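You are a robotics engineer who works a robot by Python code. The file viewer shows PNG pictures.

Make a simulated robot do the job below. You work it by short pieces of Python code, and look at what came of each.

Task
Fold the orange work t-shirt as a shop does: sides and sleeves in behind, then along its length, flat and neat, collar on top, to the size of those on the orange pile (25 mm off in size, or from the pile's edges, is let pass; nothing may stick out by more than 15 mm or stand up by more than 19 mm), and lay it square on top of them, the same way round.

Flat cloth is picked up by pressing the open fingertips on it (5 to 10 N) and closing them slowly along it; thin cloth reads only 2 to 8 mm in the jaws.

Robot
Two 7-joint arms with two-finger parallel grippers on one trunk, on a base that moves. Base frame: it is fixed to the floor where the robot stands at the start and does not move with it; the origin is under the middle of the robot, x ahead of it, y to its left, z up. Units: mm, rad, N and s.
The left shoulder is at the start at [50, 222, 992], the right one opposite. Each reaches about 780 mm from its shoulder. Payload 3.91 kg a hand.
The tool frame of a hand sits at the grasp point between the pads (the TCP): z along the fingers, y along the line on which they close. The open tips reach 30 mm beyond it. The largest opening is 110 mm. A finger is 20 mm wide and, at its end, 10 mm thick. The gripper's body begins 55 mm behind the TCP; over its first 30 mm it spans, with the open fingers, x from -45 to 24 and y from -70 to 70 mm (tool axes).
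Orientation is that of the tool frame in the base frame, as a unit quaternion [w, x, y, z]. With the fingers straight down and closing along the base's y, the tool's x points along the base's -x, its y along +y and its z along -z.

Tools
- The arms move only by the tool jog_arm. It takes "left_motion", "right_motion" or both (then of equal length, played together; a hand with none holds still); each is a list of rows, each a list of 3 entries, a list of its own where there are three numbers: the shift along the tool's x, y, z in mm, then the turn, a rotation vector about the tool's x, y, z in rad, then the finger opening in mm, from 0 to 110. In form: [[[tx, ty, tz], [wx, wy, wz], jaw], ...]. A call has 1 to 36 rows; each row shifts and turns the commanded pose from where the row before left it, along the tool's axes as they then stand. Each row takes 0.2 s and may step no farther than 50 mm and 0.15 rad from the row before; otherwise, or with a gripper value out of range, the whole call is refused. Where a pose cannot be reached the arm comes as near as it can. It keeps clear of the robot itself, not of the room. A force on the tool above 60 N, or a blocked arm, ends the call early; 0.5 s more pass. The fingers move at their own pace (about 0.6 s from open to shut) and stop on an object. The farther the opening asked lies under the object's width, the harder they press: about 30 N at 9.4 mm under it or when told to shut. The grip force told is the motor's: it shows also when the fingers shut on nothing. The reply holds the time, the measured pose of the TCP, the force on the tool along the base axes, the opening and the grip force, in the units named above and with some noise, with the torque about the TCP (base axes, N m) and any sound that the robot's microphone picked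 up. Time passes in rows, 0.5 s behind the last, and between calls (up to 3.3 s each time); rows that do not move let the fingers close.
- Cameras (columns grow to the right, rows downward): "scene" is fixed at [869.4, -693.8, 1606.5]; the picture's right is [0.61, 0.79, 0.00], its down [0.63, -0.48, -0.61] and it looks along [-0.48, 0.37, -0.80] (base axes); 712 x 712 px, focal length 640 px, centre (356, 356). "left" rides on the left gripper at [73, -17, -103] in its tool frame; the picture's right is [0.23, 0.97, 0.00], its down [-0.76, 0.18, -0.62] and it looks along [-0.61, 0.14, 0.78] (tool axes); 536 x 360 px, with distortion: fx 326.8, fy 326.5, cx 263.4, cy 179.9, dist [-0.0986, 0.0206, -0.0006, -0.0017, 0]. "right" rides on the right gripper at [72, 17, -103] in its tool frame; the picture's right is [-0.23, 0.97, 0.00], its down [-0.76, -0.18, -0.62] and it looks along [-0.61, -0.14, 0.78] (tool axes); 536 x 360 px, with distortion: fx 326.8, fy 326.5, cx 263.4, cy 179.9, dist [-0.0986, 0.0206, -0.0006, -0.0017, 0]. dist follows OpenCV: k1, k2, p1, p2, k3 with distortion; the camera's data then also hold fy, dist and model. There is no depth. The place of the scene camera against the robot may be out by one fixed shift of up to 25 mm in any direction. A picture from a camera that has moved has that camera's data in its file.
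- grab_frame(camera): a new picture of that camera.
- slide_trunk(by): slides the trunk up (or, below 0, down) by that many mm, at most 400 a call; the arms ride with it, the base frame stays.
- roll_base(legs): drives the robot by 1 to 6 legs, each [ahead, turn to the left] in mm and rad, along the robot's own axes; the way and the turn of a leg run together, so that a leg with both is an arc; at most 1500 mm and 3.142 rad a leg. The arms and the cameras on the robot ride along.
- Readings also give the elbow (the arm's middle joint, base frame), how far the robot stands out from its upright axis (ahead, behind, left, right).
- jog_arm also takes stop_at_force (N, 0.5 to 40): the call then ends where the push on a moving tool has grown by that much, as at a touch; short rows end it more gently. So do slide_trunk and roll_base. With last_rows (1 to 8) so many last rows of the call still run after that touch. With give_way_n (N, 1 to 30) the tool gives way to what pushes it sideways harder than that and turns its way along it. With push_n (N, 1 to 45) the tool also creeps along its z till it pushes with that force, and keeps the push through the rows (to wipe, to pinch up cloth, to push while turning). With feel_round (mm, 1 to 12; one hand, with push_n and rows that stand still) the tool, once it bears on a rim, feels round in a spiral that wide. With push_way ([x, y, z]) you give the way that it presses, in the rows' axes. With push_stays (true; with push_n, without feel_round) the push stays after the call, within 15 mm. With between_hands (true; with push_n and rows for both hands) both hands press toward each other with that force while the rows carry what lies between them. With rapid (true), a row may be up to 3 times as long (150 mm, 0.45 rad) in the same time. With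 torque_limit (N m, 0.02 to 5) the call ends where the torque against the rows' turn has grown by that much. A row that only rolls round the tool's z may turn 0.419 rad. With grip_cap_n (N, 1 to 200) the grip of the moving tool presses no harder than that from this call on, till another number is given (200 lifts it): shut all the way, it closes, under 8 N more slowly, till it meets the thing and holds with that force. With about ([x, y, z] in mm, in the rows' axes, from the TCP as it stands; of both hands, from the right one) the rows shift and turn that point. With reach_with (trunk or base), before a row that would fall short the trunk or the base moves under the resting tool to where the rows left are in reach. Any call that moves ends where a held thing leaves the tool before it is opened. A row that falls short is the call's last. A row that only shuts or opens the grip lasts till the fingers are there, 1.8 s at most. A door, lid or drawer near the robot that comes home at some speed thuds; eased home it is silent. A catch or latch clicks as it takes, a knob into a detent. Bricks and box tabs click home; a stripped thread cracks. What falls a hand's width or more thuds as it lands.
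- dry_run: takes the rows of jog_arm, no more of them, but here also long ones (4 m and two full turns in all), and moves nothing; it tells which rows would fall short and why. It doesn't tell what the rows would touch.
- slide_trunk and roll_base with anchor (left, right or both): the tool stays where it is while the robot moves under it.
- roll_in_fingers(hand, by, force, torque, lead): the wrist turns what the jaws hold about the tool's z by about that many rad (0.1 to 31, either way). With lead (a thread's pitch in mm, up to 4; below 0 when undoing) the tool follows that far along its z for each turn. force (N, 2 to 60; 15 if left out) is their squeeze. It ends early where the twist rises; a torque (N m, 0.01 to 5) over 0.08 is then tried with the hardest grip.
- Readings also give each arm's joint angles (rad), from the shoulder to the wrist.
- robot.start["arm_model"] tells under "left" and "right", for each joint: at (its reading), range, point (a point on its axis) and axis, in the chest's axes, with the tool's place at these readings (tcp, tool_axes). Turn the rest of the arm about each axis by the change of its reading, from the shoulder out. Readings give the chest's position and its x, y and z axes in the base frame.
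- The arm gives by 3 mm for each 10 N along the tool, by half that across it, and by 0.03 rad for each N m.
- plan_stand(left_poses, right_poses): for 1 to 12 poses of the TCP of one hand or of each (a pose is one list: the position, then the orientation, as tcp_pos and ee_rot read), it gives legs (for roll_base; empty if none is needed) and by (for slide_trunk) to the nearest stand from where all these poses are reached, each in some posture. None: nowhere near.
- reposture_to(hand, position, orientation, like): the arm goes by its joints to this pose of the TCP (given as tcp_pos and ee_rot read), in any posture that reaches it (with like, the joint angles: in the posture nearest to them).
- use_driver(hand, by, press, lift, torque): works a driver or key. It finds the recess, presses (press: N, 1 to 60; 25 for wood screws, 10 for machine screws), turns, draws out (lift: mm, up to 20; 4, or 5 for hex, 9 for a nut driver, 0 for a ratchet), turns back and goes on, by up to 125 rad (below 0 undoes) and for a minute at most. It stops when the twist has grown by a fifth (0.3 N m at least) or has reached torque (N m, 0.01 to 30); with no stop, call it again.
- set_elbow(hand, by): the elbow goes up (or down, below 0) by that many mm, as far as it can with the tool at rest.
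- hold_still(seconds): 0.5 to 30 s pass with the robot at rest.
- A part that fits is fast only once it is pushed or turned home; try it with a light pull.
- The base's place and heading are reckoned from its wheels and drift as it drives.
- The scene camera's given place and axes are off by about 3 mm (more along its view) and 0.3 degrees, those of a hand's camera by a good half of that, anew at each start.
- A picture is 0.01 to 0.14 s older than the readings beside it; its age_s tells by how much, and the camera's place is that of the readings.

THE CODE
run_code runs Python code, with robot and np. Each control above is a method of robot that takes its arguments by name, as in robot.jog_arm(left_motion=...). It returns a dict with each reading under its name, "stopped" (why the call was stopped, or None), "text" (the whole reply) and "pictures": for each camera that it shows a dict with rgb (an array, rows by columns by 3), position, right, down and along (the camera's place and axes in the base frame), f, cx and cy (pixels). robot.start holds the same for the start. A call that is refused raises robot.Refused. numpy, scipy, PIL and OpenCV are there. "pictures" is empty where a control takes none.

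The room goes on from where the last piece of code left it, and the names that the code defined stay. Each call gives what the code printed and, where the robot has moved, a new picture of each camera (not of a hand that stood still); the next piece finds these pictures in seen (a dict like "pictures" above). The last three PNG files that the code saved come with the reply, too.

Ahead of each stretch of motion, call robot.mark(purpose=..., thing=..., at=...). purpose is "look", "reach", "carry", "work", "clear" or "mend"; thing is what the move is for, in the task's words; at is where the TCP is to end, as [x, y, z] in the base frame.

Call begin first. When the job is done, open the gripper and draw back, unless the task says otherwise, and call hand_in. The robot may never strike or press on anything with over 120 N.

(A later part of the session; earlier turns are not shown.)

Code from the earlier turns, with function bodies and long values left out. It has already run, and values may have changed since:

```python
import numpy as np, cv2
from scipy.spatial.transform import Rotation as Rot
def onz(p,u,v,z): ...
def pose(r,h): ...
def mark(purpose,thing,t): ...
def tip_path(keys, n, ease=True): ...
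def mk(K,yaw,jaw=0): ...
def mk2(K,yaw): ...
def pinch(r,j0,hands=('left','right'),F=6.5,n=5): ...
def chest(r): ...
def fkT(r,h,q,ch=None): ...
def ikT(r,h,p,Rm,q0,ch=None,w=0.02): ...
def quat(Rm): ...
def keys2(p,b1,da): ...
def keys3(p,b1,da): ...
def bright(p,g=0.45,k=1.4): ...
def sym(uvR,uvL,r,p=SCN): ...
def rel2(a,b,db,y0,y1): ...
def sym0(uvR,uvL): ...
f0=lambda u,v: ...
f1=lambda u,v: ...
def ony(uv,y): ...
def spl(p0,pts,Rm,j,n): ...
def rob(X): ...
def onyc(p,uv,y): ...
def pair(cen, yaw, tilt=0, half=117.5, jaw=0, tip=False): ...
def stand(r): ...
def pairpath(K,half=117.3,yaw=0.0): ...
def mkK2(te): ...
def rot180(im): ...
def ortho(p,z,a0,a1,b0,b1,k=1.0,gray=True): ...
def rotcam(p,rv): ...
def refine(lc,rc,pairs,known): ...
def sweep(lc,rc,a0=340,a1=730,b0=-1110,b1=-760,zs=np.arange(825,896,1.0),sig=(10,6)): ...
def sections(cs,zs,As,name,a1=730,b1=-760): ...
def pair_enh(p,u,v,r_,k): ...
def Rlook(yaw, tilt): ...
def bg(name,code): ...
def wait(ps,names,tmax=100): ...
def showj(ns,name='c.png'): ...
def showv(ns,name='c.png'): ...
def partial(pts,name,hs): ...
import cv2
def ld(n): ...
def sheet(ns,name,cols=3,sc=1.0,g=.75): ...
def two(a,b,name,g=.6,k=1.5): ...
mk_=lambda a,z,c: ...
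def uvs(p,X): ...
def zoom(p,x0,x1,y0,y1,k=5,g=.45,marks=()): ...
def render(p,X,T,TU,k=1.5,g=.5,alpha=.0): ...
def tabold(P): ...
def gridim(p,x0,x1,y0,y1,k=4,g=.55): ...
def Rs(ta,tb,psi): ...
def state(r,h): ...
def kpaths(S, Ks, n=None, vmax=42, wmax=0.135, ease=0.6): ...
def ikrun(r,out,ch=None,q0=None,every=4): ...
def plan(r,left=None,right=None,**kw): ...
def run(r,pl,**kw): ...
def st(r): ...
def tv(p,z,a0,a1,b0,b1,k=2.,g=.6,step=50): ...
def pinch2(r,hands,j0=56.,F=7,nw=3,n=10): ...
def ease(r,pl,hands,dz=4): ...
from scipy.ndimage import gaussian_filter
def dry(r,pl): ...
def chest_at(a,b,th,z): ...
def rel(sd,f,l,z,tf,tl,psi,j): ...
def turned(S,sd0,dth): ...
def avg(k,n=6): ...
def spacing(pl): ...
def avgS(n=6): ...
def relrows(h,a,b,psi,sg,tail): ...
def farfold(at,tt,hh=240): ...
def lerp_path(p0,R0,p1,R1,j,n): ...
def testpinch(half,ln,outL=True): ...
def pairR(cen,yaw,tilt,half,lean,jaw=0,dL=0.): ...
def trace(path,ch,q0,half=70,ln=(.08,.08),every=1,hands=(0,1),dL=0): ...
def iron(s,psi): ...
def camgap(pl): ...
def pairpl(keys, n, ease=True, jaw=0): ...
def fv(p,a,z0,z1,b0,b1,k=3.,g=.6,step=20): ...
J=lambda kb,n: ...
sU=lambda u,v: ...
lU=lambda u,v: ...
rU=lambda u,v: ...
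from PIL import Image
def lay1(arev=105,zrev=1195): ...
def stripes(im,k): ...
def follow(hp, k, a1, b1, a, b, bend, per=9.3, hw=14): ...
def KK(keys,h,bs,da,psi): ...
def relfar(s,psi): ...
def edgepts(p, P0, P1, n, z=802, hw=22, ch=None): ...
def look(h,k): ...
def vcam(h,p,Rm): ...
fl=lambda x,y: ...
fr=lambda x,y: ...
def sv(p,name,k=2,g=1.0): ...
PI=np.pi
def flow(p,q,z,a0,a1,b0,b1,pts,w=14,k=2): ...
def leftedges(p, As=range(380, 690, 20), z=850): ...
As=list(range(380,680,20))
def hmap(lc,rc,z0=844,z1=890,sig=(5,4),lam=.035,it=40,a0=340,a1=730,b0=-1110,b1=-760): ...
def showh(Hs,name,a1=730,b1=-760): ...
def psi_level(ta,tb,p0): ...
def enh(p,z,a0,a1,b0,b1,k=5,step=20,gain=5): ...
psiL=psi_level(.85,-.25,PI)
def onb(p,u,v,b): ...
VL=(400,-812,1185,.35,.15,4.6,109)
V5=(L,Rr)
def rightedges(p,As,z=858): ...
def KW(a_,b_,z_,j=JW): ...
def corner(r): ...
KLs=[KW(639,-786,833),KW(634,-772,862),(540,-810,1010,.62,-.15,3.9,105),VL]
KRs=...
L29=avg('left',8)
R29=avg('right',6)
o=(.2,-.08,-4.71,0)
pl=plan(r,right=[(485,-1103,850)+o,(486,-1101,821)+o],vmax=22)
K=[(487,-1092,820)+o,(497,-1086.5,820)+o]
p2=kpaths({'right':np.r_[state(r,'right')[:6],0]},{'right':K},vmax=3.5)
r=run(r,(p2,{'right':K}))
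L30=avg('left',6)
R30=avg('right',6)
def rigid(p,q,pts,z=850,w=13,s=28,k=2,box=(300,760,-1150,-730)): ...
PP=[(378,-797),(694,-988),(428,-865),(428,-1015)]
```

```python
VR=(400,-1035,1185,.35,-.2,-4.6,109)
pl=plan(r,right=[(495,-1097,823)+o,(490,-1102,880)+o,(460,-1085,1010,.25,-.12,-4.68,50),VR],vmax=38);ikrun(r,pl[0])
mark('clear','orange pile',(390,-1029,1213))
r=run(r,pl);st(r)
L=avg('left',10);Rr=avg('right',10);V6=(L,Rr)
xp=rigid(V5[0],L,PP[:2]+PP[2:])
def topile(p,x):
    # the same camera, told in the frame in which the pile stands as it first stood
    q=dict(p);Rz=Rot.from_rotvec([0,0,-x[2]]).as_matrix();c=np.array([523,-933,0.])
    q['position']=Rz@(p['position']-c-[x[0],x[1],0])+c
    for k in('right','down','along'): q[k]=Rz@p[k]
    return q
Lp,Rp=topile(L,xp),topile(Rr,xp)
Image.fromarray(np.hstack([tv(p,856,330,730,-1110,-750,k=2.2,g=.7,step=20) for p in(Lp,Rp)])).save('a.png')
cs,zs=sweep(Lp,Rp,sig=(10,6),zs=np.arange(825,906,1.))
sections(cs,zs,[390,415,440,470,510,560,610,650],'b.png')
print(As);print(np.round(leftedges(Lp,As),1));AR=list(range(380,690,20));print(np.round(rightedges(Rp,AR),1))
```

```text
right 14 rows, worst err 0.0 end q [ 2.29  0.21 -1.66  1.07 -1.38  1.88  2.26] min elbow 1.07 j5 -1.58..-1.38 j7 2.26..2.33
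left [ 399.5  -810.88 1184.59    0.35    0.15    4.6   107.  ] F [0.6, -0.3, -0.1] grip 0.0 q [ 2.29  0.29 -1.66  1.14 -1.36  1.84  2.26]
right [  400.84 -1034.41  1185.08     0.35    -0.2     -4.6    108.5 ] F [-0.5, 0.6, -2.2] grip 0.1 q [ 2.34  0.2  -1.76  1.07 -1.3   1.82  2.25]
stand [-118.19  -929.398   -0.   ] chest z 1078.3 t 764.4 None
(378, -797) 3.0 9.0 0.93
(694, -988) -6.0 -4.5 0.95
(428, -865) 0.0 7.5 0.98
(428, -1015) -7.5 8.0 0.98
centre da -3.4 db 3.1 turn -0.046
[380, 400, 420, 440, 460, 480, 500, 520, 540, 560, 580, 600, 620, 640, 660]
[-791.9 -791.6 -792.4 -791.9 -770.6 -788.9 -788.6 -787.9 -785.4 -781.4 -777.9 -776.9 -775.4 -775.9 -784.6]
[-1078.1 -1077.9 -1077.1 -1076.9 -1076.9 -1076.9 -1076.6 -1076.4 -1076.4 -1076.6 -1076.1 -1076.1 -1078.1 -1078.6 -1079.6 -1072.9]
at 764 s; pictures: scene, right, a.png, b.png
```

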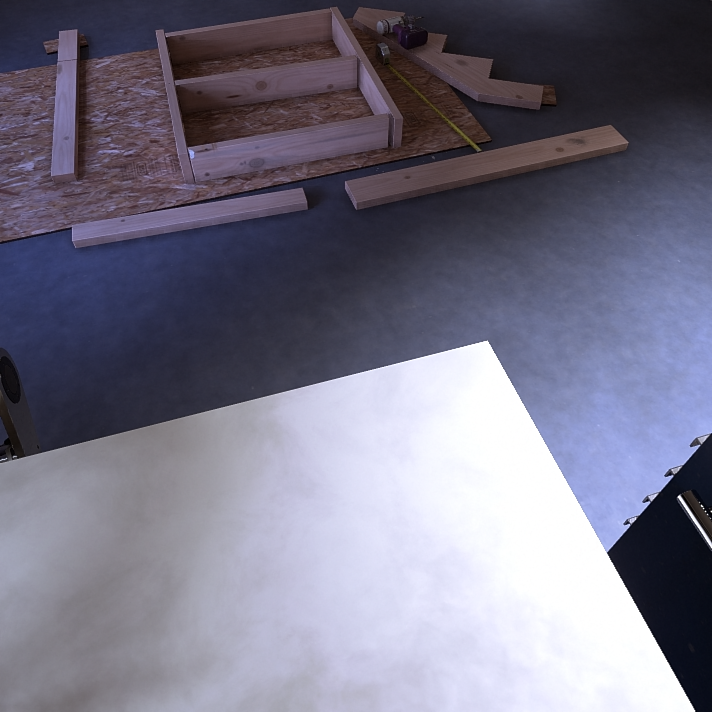

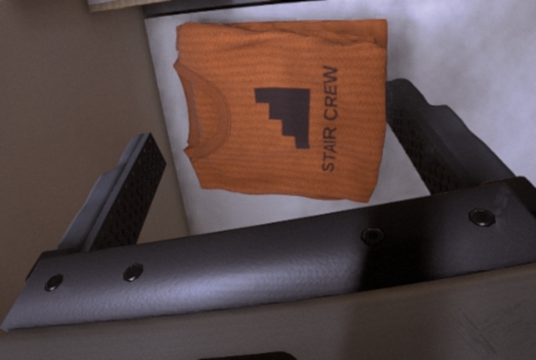

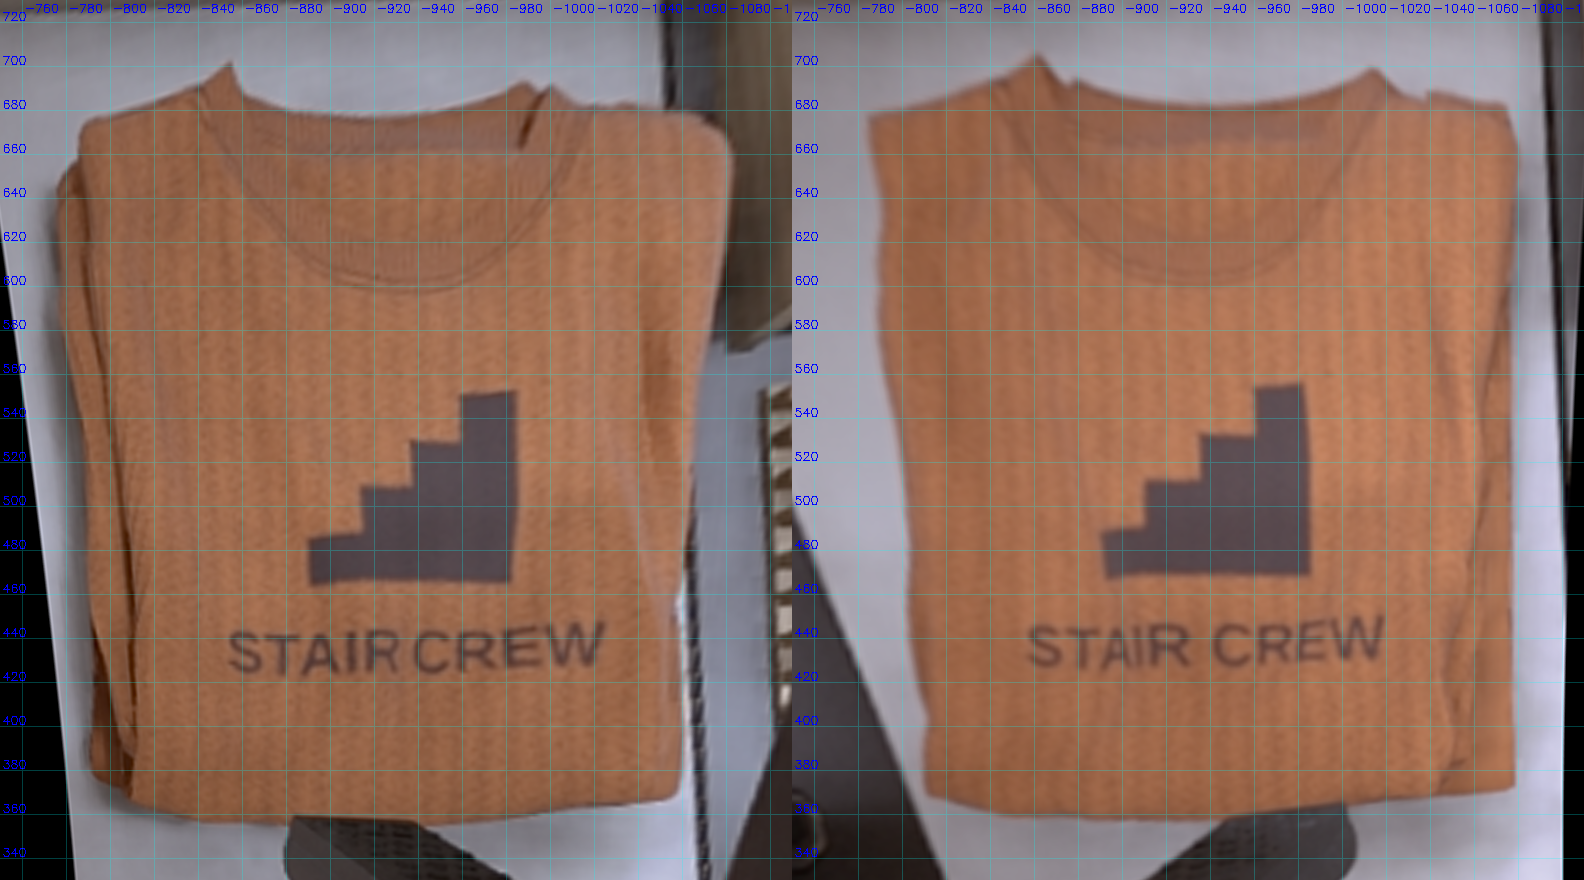

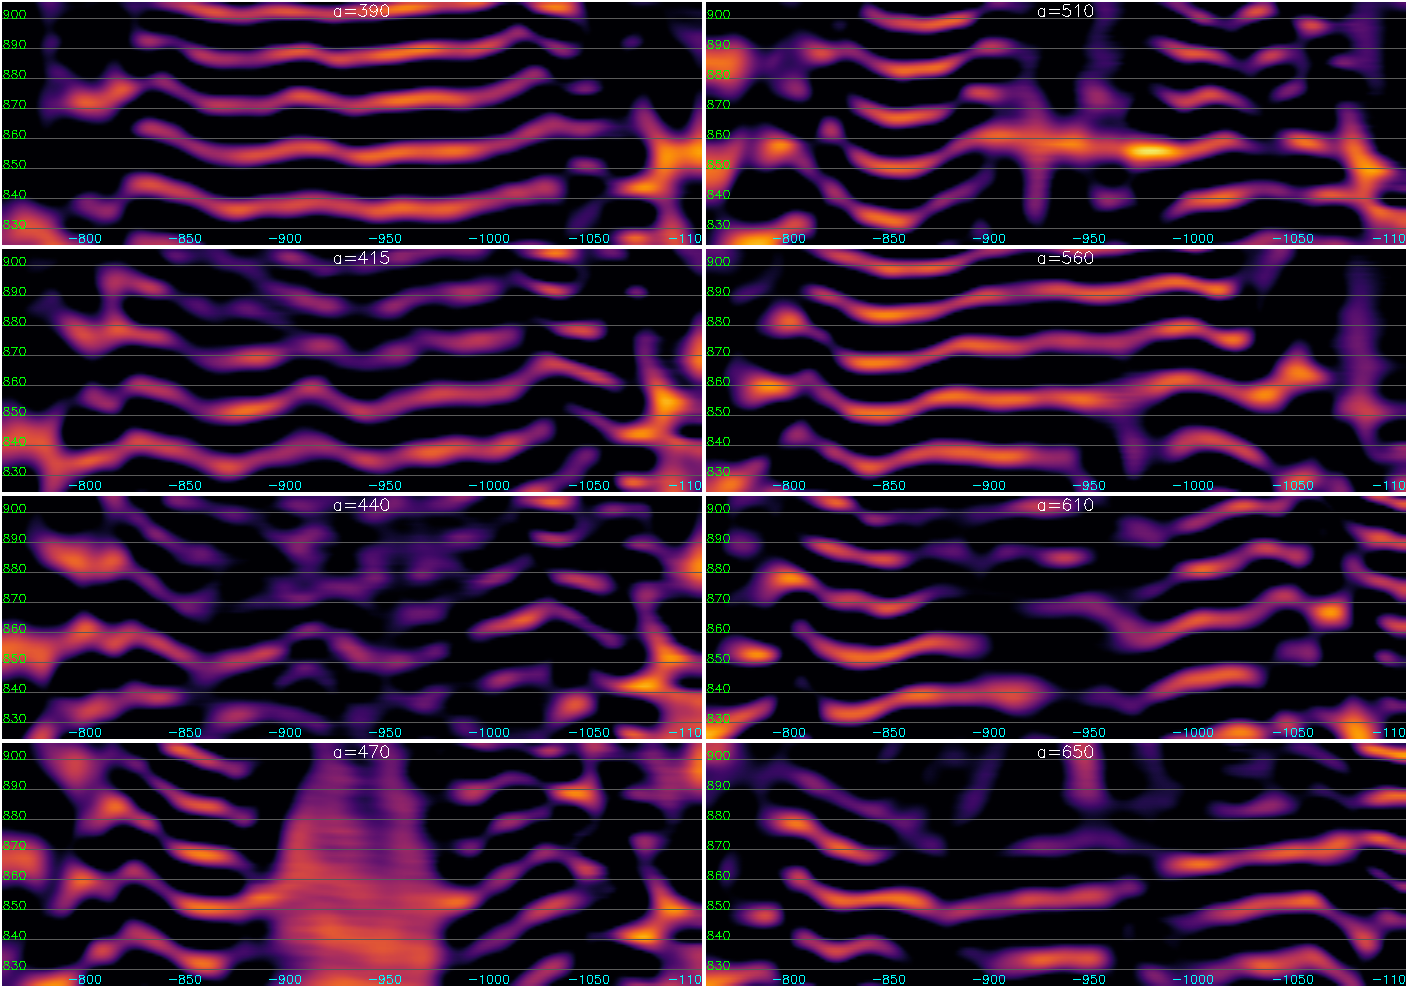

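```python
oL=(.85,-.25,psiL,0)
K1=[(530,-765,1000,.68,-.08,3.8,30),(620,-748,875)+oL,(639,-758,842.5)+oL]
pl=plan(r,left=K1,vmax=42);ikrun(r,pl[0]);print([round(x[2]) for x in pl[0]['left']])
mark('reach','orange work t-shirt (left edge of the hem half)',(617,-751,861))
r=run(r,pl,grip_cap_n=200);st(r)
K=[(639,-774,843)+oL,(639,-786,845)+oL,(639,-799,849.5)+oL,(638,-812,850.5)+oL]
if r['left_finger_gap']<3:
    mark('work','orange work t-shirt (tuck the hem edge in)',(616,-805,869))
    p2=kpaths({'left':np.r_[state(r,'left')[:6],0]},{'left':K},vmax=5.5)
    r=run(r,(p2,{'left':K}),stop_at_force=None) if False else run(r,(p2,{'left':K}));st(r)
L31=avg('left',4);R31=avg('right',4)
sv(L31,'a.png',2,.7)
rigid(Rr,R31,[(372,-1055),(684,-1018),(428,-865),(428,-1010)],s=12)
```

```text
left 18 rows, worst err 0.0 end q [ 1.49  0.41 -1.8   0.85 -1.73  0.46  0.78] min elbow 0.85 j5 -1.87..-1.38 j7 0.78..2.23
[102, 96, 89, 81, 72, 63, 54, 45, 37, 29, 21, 14, 7, 3, 0, 0, 0, 0]
left [ 638.5  -758.38  841.41    0.85   -0.25    3.3     0.  ] F [0.7, 0.9, 1.7] grip 21.1 q [ 1.48  0.41 -1.8   0.86 -1.74  0.46  0.8 ]
right [  401.04 -1034.6   1185.01     0.35    -0.2     -4.6    108.5 ] F [-0.1, 0.0, -1.4] grip 0.0 q [ 2.34  0.2  -1.76  1.07 -1.3   1.82  2.25]
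stand [-118.19  -929.398   -0.   ] chest z 1078.8 t 768.3 None
left [ 637.55 -811.69  850.95    0.85   -0.25    3.29    0.  ] F [-0.3, 1.4, 1.4] grip 21.1 q [ 1.51  0.31 -1.82  0.85 -1.84  0.49  0.95]
right [  400.92 -1034.53  1185.11     0.35    -0.2     -4.6    108.5 ] F [-0.1, -0.1, -1.5] grip 0.0 q [ 2.34  0.2  -1.76  1.07 -1.3   1.82  2.25]
stand [-118.19  -929.398   -0.   ] chest z 1078.8 t 771.5 None
(372, -1055) -0.5 0.5 0.99
(684, -1018) 0.0 0.0 1.0
(428, -865) -0.5 0.0 0.99
(428, -1010) -0.5 0.0 1.0
centre da -0.3 db 0.1 turn -0.000
at 772 s; pictures: scene, left, a.png
```

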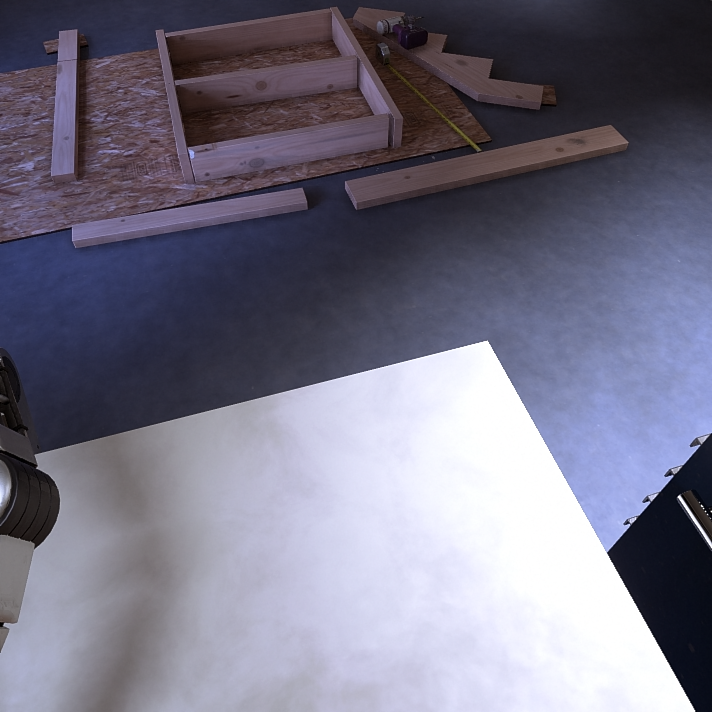

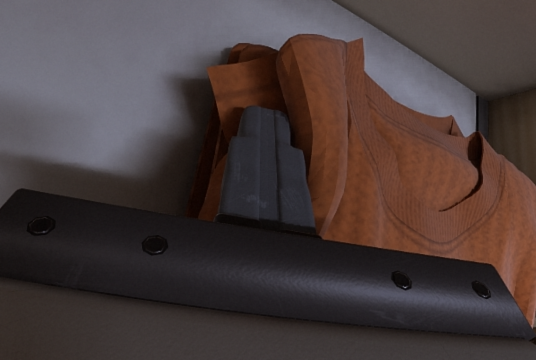

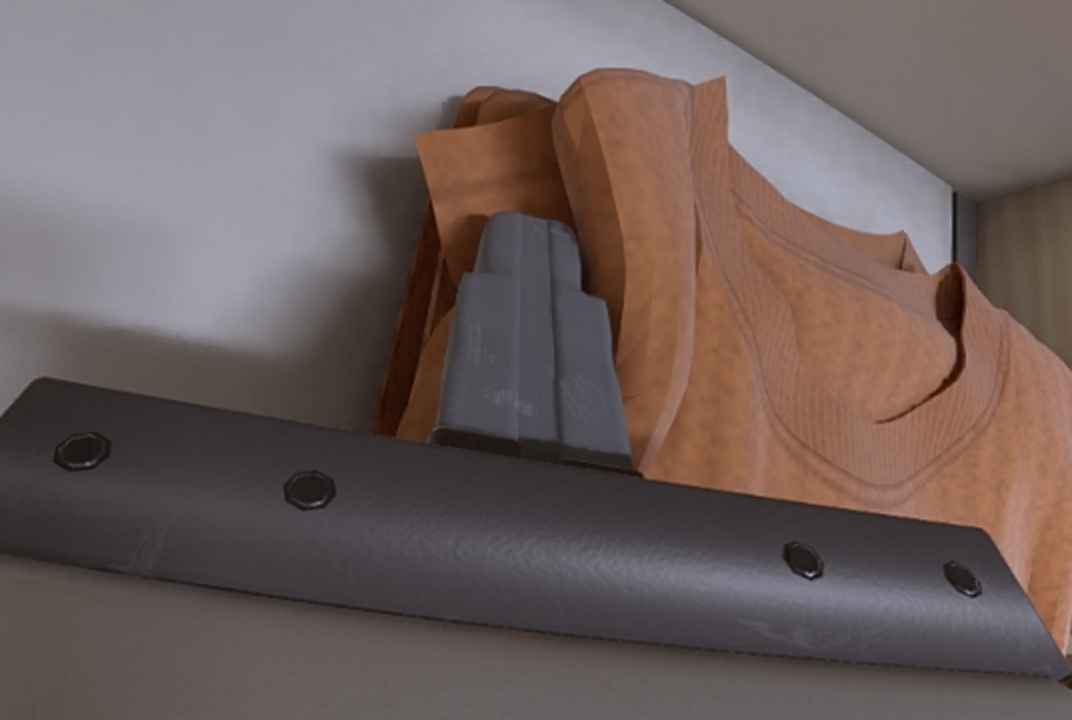

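```python
K=[(638,-819,851)+oL]
p2=kpaths({'left':np.r_[state(r,'left')[:6],0]},{'left':K},n=3,ease=0)
r=run(r,(p2,{'left':K}))
Rm=pose(r,'left')[1];dn=(Rm.T@[0,0,-1.]).round(3).tolist();sd=(Rm.T@[0,-1.,0])
rows=[[[0,0,0],[0,0,0],0]]*4+[[(sd*d).round(2).tolist(),[0,0,0],0] for d in(2,2.5,2.5)]+[[[0,0,0],[0,0,0],0]]
r=robot.jog_arm(left_motion=rows,push_n=4.5,push_way=dn);st(r)
L32=avg('left',4);R32=avg('right',4)
sv(L32,'a.png',2,.7)
rigid(Rr,R32,[(372,-1055),(684,-1018),(428,-865),(428,-1010)],s=12)
for nm,p,uv in(('L31',L31,(415/2,135/2)),): print(nm,np.round(onz(p,*uv,840)),np.round(onz(p,*uv,846)))
```

```text
left [ 638.29 -823.65  849.68    0.86   -0.24    3.3     0.  ] F [0.9, 4.4, 4.6] grip 21.1 q [ 1.5   0.27 -1.83  0.83 -1.89  0.5   1.02]
right [  400.35 -1034.4   1185.41     0.35    -0.2     -4.6    108.5 ] F [0.0, -0.5, -1.2] grip 0.1 q [ 2.34  0.2  -1.76  1.07 -1.3   1.82  2.25]
stand [-118.19  -929.398   -0.   ] chest z 1078.8 t 775.5 None
(372, -1055) -0.5 0.5 0.99
(684, -1018) 0.0 0.0 0.99
(428, -865) 0.0 0.0 0.99
(428, -1010) 0.0 0.0 0.99
centre da -0.1 db 0.1 turn -0.001
L31 [ 660. -783.  840.] [ 657. -782.  846.]
at 776 s; pictures: scene, left, a.png
```

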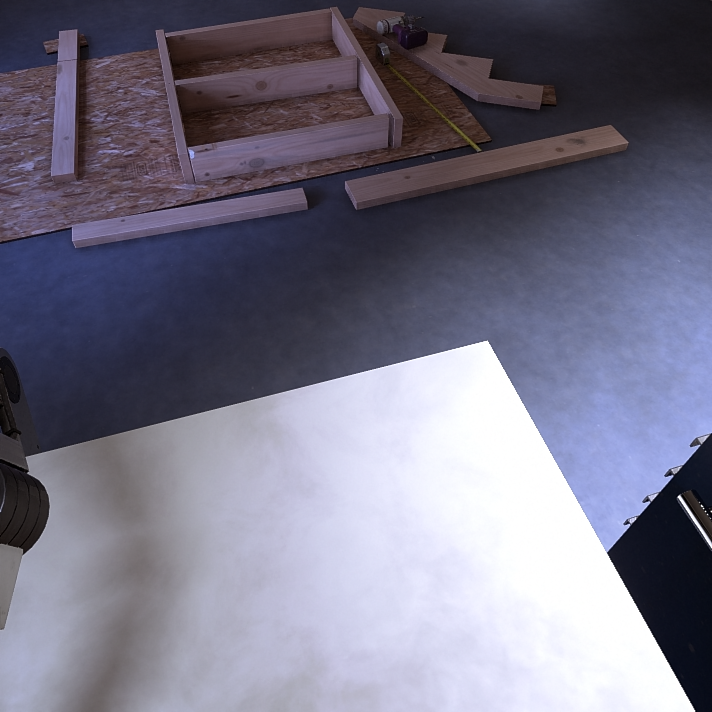

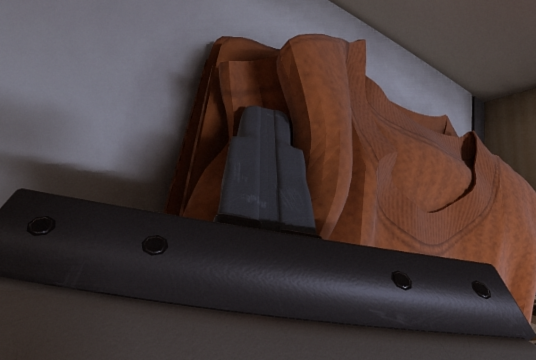

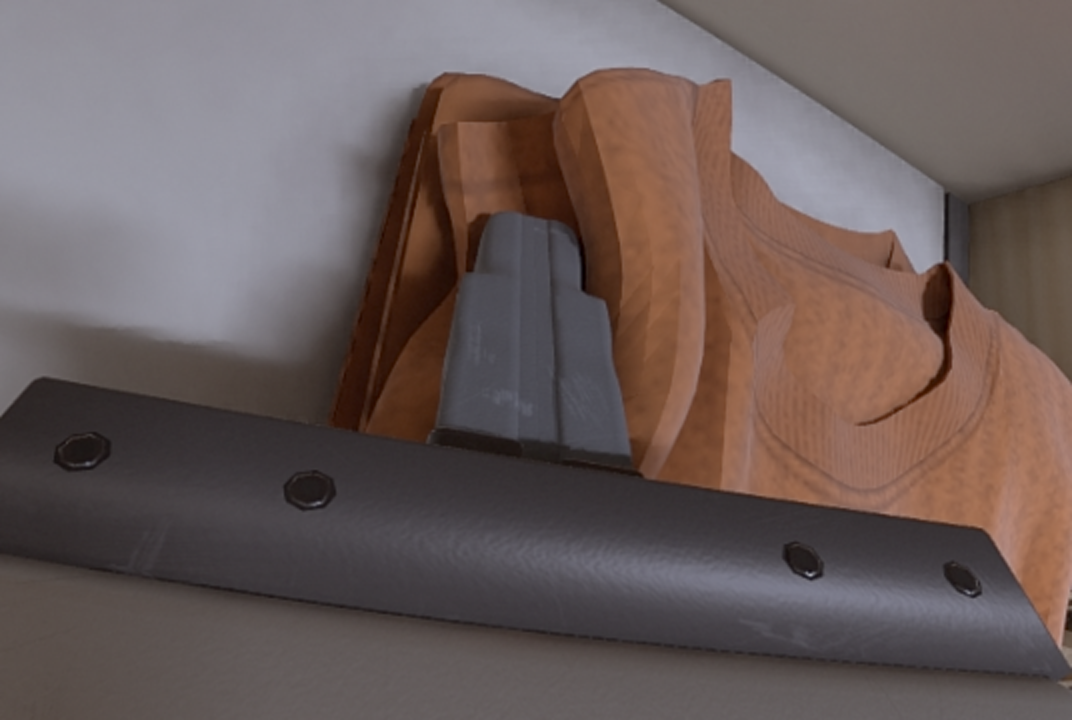

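```python
K=[(638,-822,855)+oL,(636,-812,859)+oL,(632,-795,866)+oL,(620,-778,880,.85,-.22,psiL,4),(530,-785,1010,.66,-.05,3.8,60),VL]
s=np.r_[state(r,'left')[:6],0]
pa=kpaths({'left':s},{'left':K[:4]},vmax=9,ease=.3);pb=kpaths({'left':np.array(K[3],float)},{'left':K[4:]},vmax=42,ease=.45)
out={'left':pa['left']+pb['left']};ikrun(r,out)
mark('clear','orange work t-shirt',(390,-816,1213))
r=run(r,(out,{'left':K}));st(r)
L=avg('left',10);Rr=avg('right',10);V7=(L,Rr)
xp=rigid(V5[0],L,PP)
Lp,Rp=topile(L,xp),topile(Rr,xp)
Image.fromarray(np.hstack([tv(p,856,330,730,-1110,-750,k=2.2,g=.7,step=20) for p in(Lp,Rp)])).save('a.png')
cs,zs=sweep(Lp,Rp,sig=(10,6),zs=np.arange(825,906,1.))
sections(cs,zs,[440,510,560,585,610,630,650,670],'b.png')
print(As);print(np.round(leftedges(Lp,As),1));print(np.round(rightedges(Rp,AR),1))
```

```text
left 21 rows, worst err 0.0 end q [ 2.28  0.28 -1.65  1.12 -1.37  1.85  2.26] min elbow 0.84 j5 -1.92..-1.37 j7 0.97..2.26
left [ 402.4  -813.75 1183.9     0.34    0.15    4.59  107.  ] F [-0.1, 1.1, -1.3] grip 0.1 q [ 2.29  0.27 -1.67  1.1  -1.35  1.84  2.24]
right [  401.08 -1034.37  1185.01     0.35    -0.2     -4.6    108.5 ] F [0.6, -0.1, -0.8] grip 0.0 q [ 2.34  0.2  -1.76  1.07 -1.3   1.82  2.25]
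stand [-118.19  -929.398   -0.   ] chest z 1079.2 t 781.1 None
(378, -797) 4.5 10.0 0.86
(694, -988) -5.5 -5.0 0.97
(428, -865) 0.5 8.5 0.97
(428, -1015) -8.0 8.5 0.98
centre da -3.0 db 3.4 turn -0.051
[380, 400, 420, 440, 460, 480, 500, 520, 540, 560, 580, 600, 620, 640, 660]
[-780.9 -792.6 -793.1 -792.4 -790.6 -770.4 -789.9 -764.4 -789.1 -789.1 -789.6 -792.6 -790.4 -782.6 -795.1]
[-1079.4 -1079.1 -1077.9 -1077.6 -1077.4 -1077.4 -1077.1 -1076.9 -1076.9 -1076.9 -1076.4 -1076.1 -1078.1 -1078.4 -1079.4 -1072.9]
at 781 s; pictures: scene, left, a.png, b.png
```

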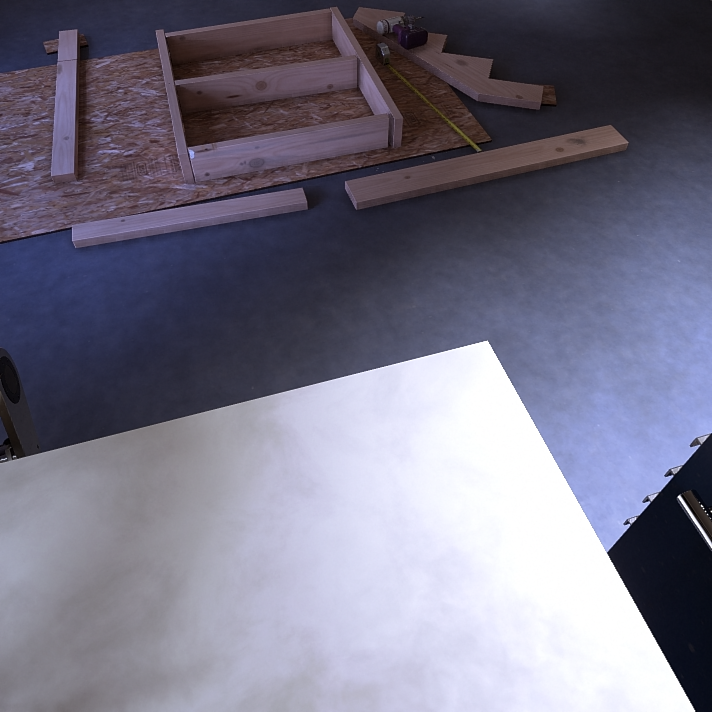

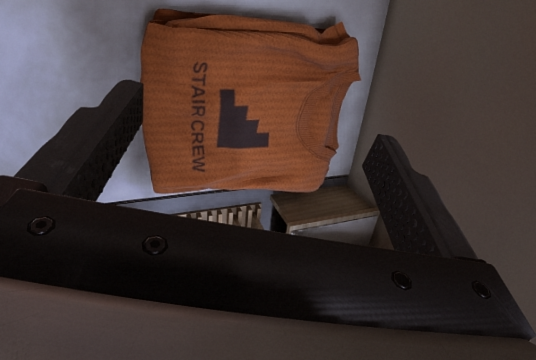

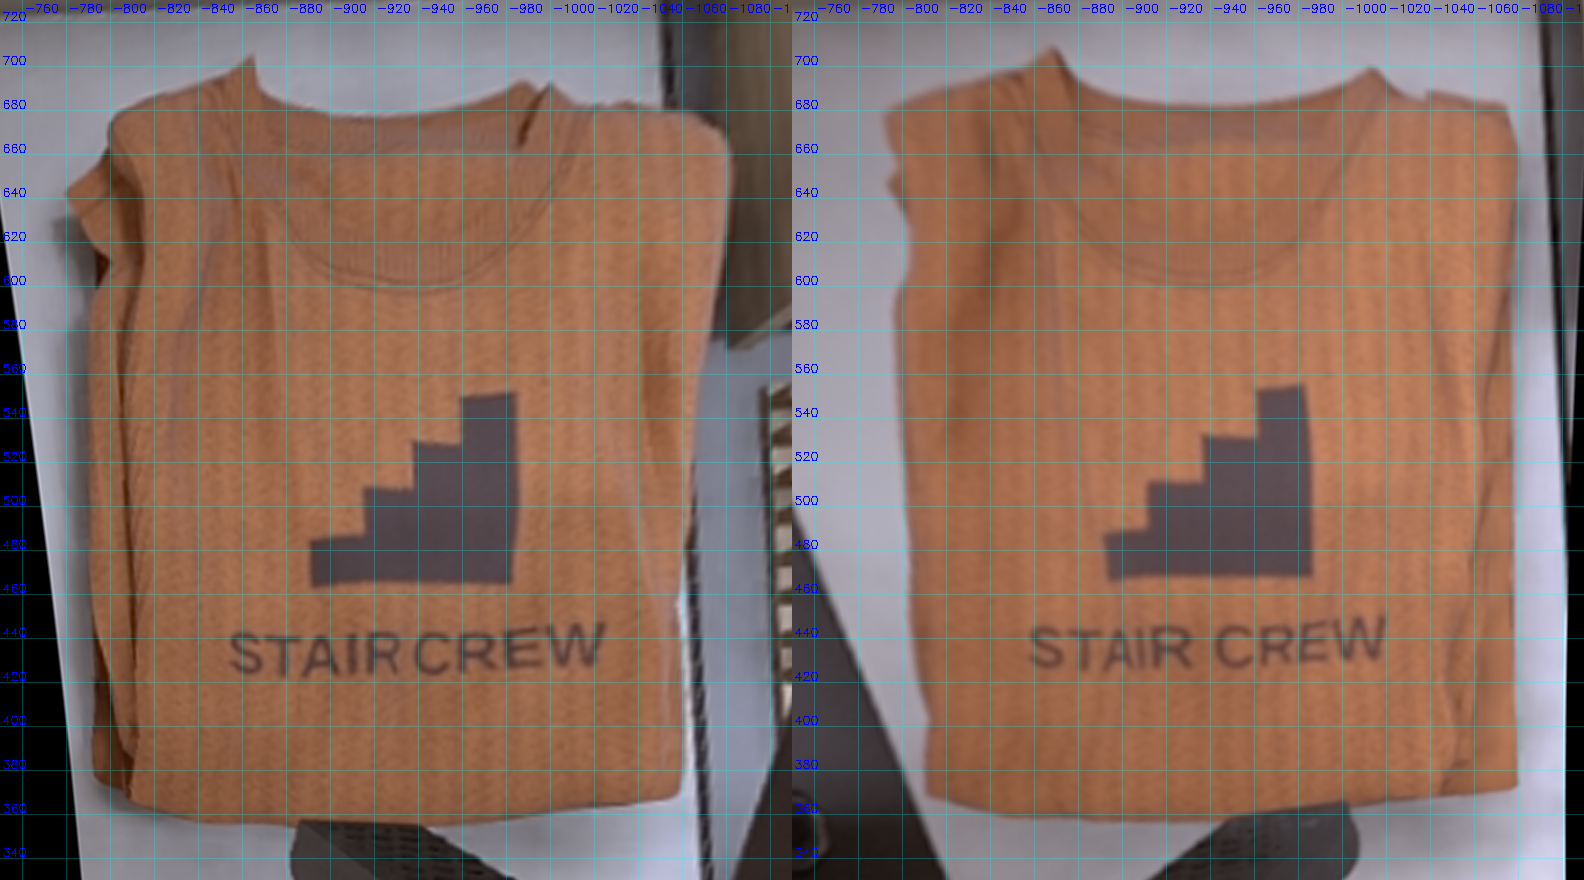

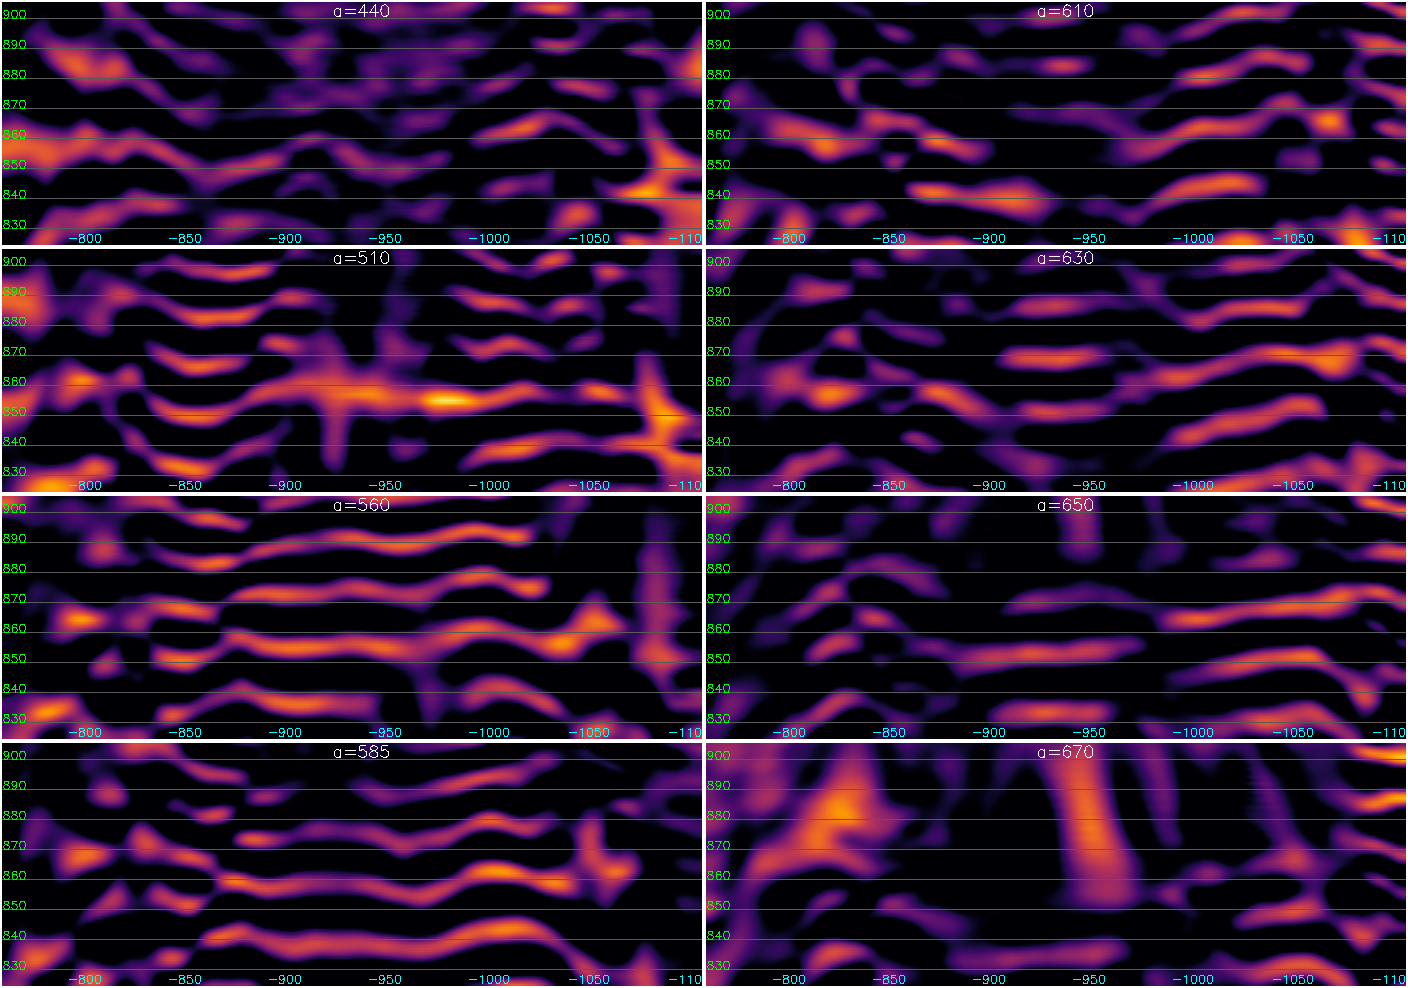

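```python
pl=plan(r,left=[(500,-802,1050,.7,.06,3.8,100),(590,-790,935,.92,-.03,PI+.02,70)],vmax=42);ikrun(r,pl[0])
mark('reach','orange work t-shirt (left corner of the hem)',(566,-789,953))
r=run(r,pl);st(r)
L33=avg('left',8);R33=avg('right',6)
Image.fromarray(tv(L33,850,540,720,-900,-750,k=5.5,g=.7,step=20)).save('a.png');print(L33['position'])
sv(L33,'b.png',2.5,.7)
```

```text
left 15 rows, worst err 0.0 end q [ 1.81  0.44 -2.    1.32 -2.17  0.78  1.31] min elbow 1.15 j5 -2.17..-1.37 j7 1.31..2.22
left [ 589.82 -791.55  934.3     0.92   -0.04    3.16   69.9 ] F [-1.6, 0.4, -1.1] grip 0.1 q [ 1.79  0.45 -1.98  1.32 -2.18  0.79  1.28]
right [  401.07 -1034.69  1185.01     0.35    -0.2     -4.6    108.5 ] F [0.3, 0.2, -1.1] grip 0.0 q [ 2.34  0.2  -1.76  1.07 -1.3   1.82  2.25]
stand [-118.19  -929.398   -0.   ] chest z 1079.4 t 784.6 None
[ 527.56713003 -767.86240096 1070.8       ]
at 785 s; pictures: scene, left, a.png, b.png
```

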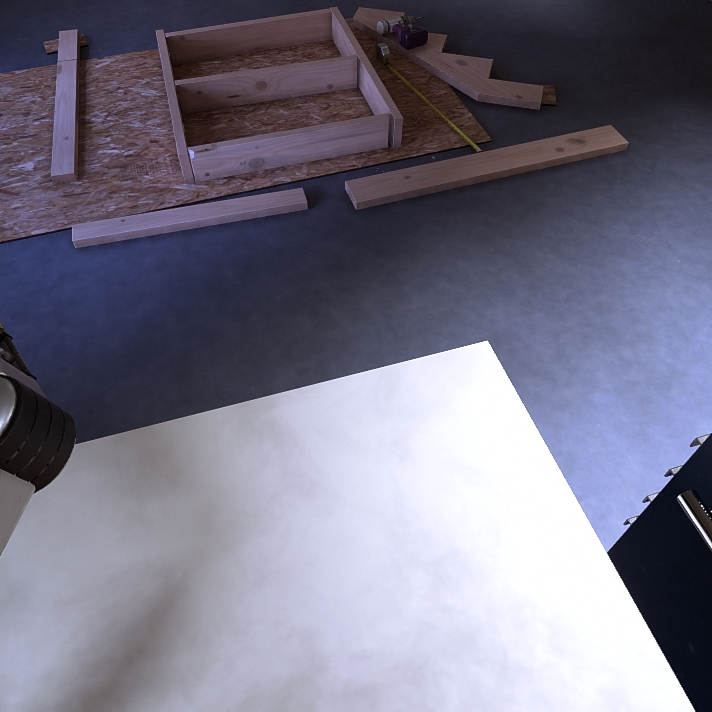

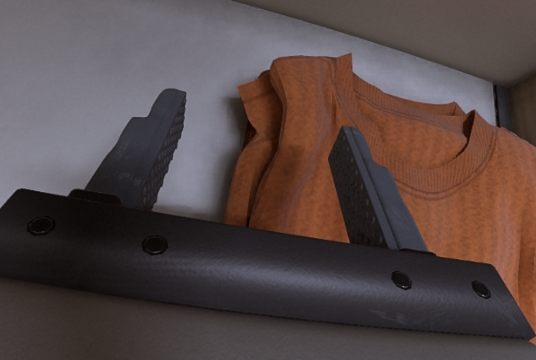

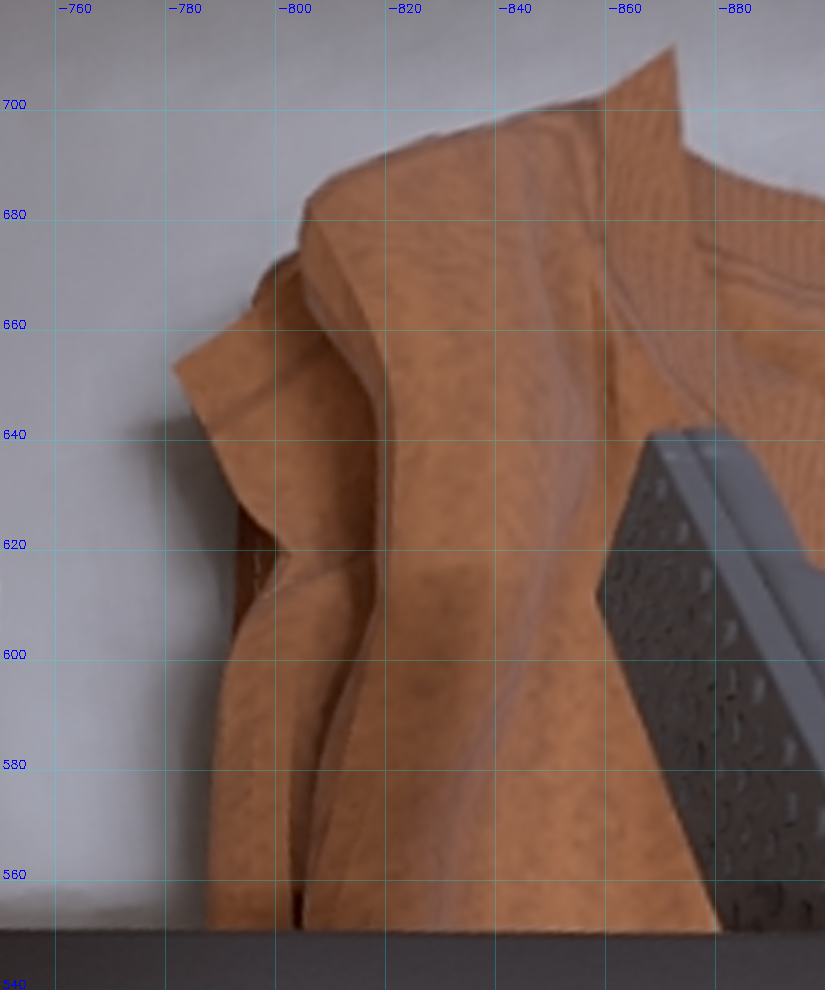

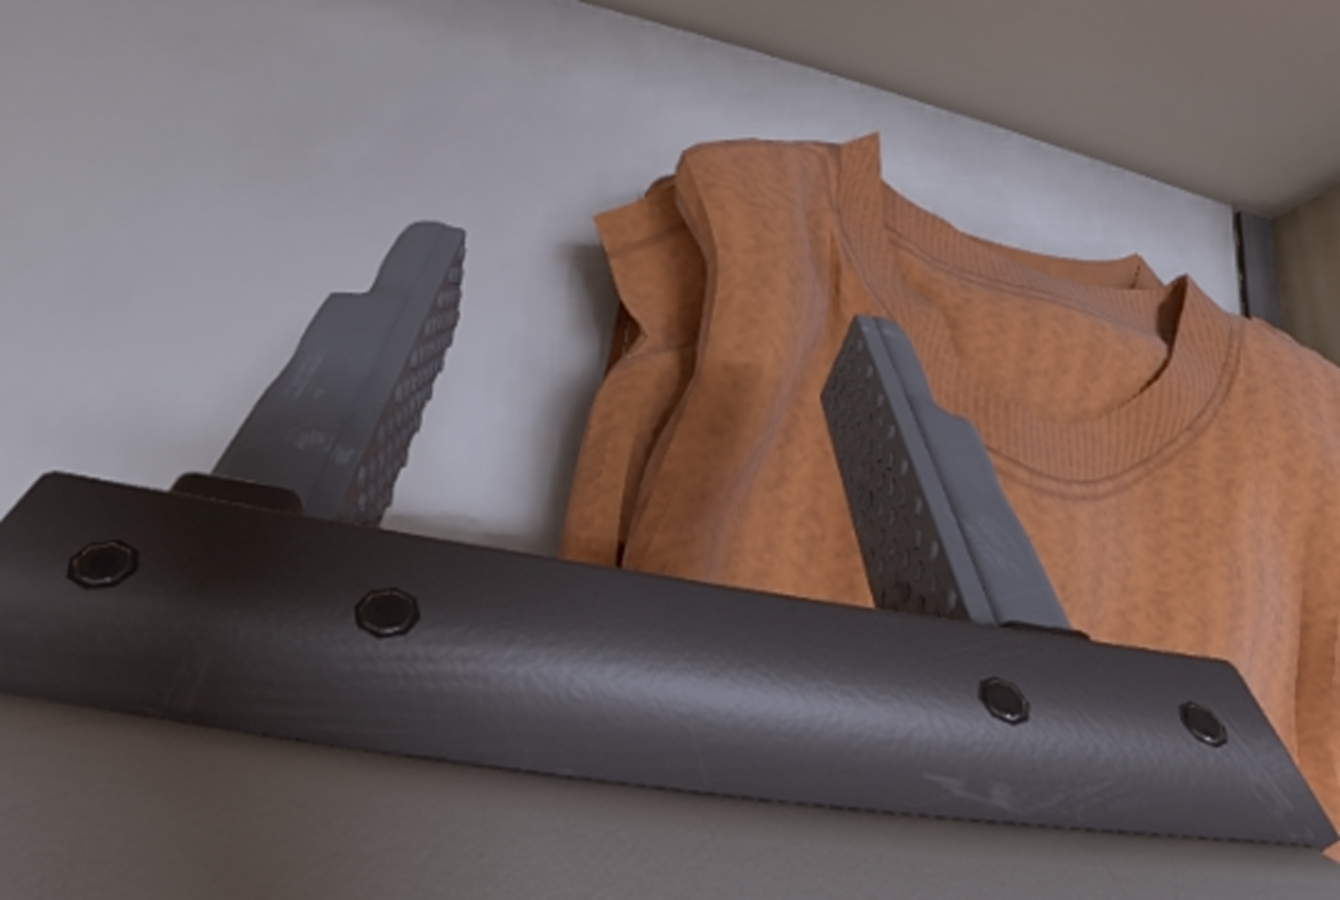

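```python
o0=(.85,0,PI,0)
K1=[(635,-775,890,.87,0,PI,8),(651,-778,862)+o0,(652,-788,853)+o0,(652,-806,849.5)+o0]
pl=plan(r,left=K1,vmax=13);ikrun(r,pl[0]);print([(round(x[2]),round((x[0]+30*x[1][:,2])[2])) for x in pl[0]['left']])
r=run(r,pl);st(r)
L34=avg('left',4);sv(L34,'a.png',2,.7)
mark('work','orange work t-shirt (tuck the hem corner in)',(630,-818,868))
Rm=pose(r,'left')[1];dn=(Rm.T@[0,0,-1.]).round(3).tolist();sd=(Rm.T@[0,-1.,0])
rows=[[[0,0,0],[0,0,0],0]]*4+[[(sd*d).round(2).tolist(),[0,0,0],0] for d in(2,2.5,2.5)]+[[[0,0,0],[0,0,0],0]]
r=robot.jog_arm(left_motion=rows,push_n=4.5,push_way=dn);st(r)
L35=avg('left',4);R35=avg('right',4);sv(L35,'b.png',2,.7)
rigid(Rr,R35,[(372,-1055),(684,-1018),(428,-865),(428,-1010)],s=12)
```

```text
left 14 rows, worst err 0.0 end q [ 1.54  0.13 -1.95  0.66 -1.93  0.63  0.9 ] min elbow 0.66 j5 -2.17..-1.92 j7 0.88..1.27
[(63, 932), (54, 928), (44, 922), (33, 916), (23, 908), (14, 900), (8, 890), (4, 880), (1, 870), (0, 861), (0, 854), (0, 851), (0, 850), (0, 849)]
left [ 651.89 -804.58  849.87    0.85    0.      3.14    0.  ] F [-0.9, 1.6, 1.2] grip 22.5 q [ 1.55  0.13 -1.97  0.66 -1.92  0.63  0.9 ]
right [  401.01 -1034.5   1185.01     0.35    -0.2     -4.6    108.5 ] F [0.5, 0.2, -1.1] grip 0.1 q [ 2.34  0.2  -1.76  1.07 -1.3   1.82  2.25]
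stand [-118.19  -929.398   -0.   ] chest z 1078.8 t 787.8 None
left [ 652.57 -810.2   847.57    0.86    0.01    3.14    0.  ] F [-1.1, 3.4, 5.2] grip 22.3 q [ 1.54  0.11 -1.97  0.64 -1.93  0.63  0.91]
right [  400.47 -1034.47  1185.21     0.35    -0.2     -4.6    108.5 ] F [0.4, 0.1, -1.1] grip 0.1 q [ 2.34  0.2  -1.76  1.07 -1.3   1.82  2.25]
stand [-118.19  -929.398   -0.   ] chest z 1078.8 t 789.6 None
(372, -1055) 0.0 0.5 0.99
(684, -1018) 0.0 0.5 1.0
(428, -865) 0.0 0.5 1.0
(428, -1010) 0.0 0.5 1.0
centre da -0.0 db 0.5 turn 0.000
at 790 s; pictures: scene, left, a.png, b.png
```

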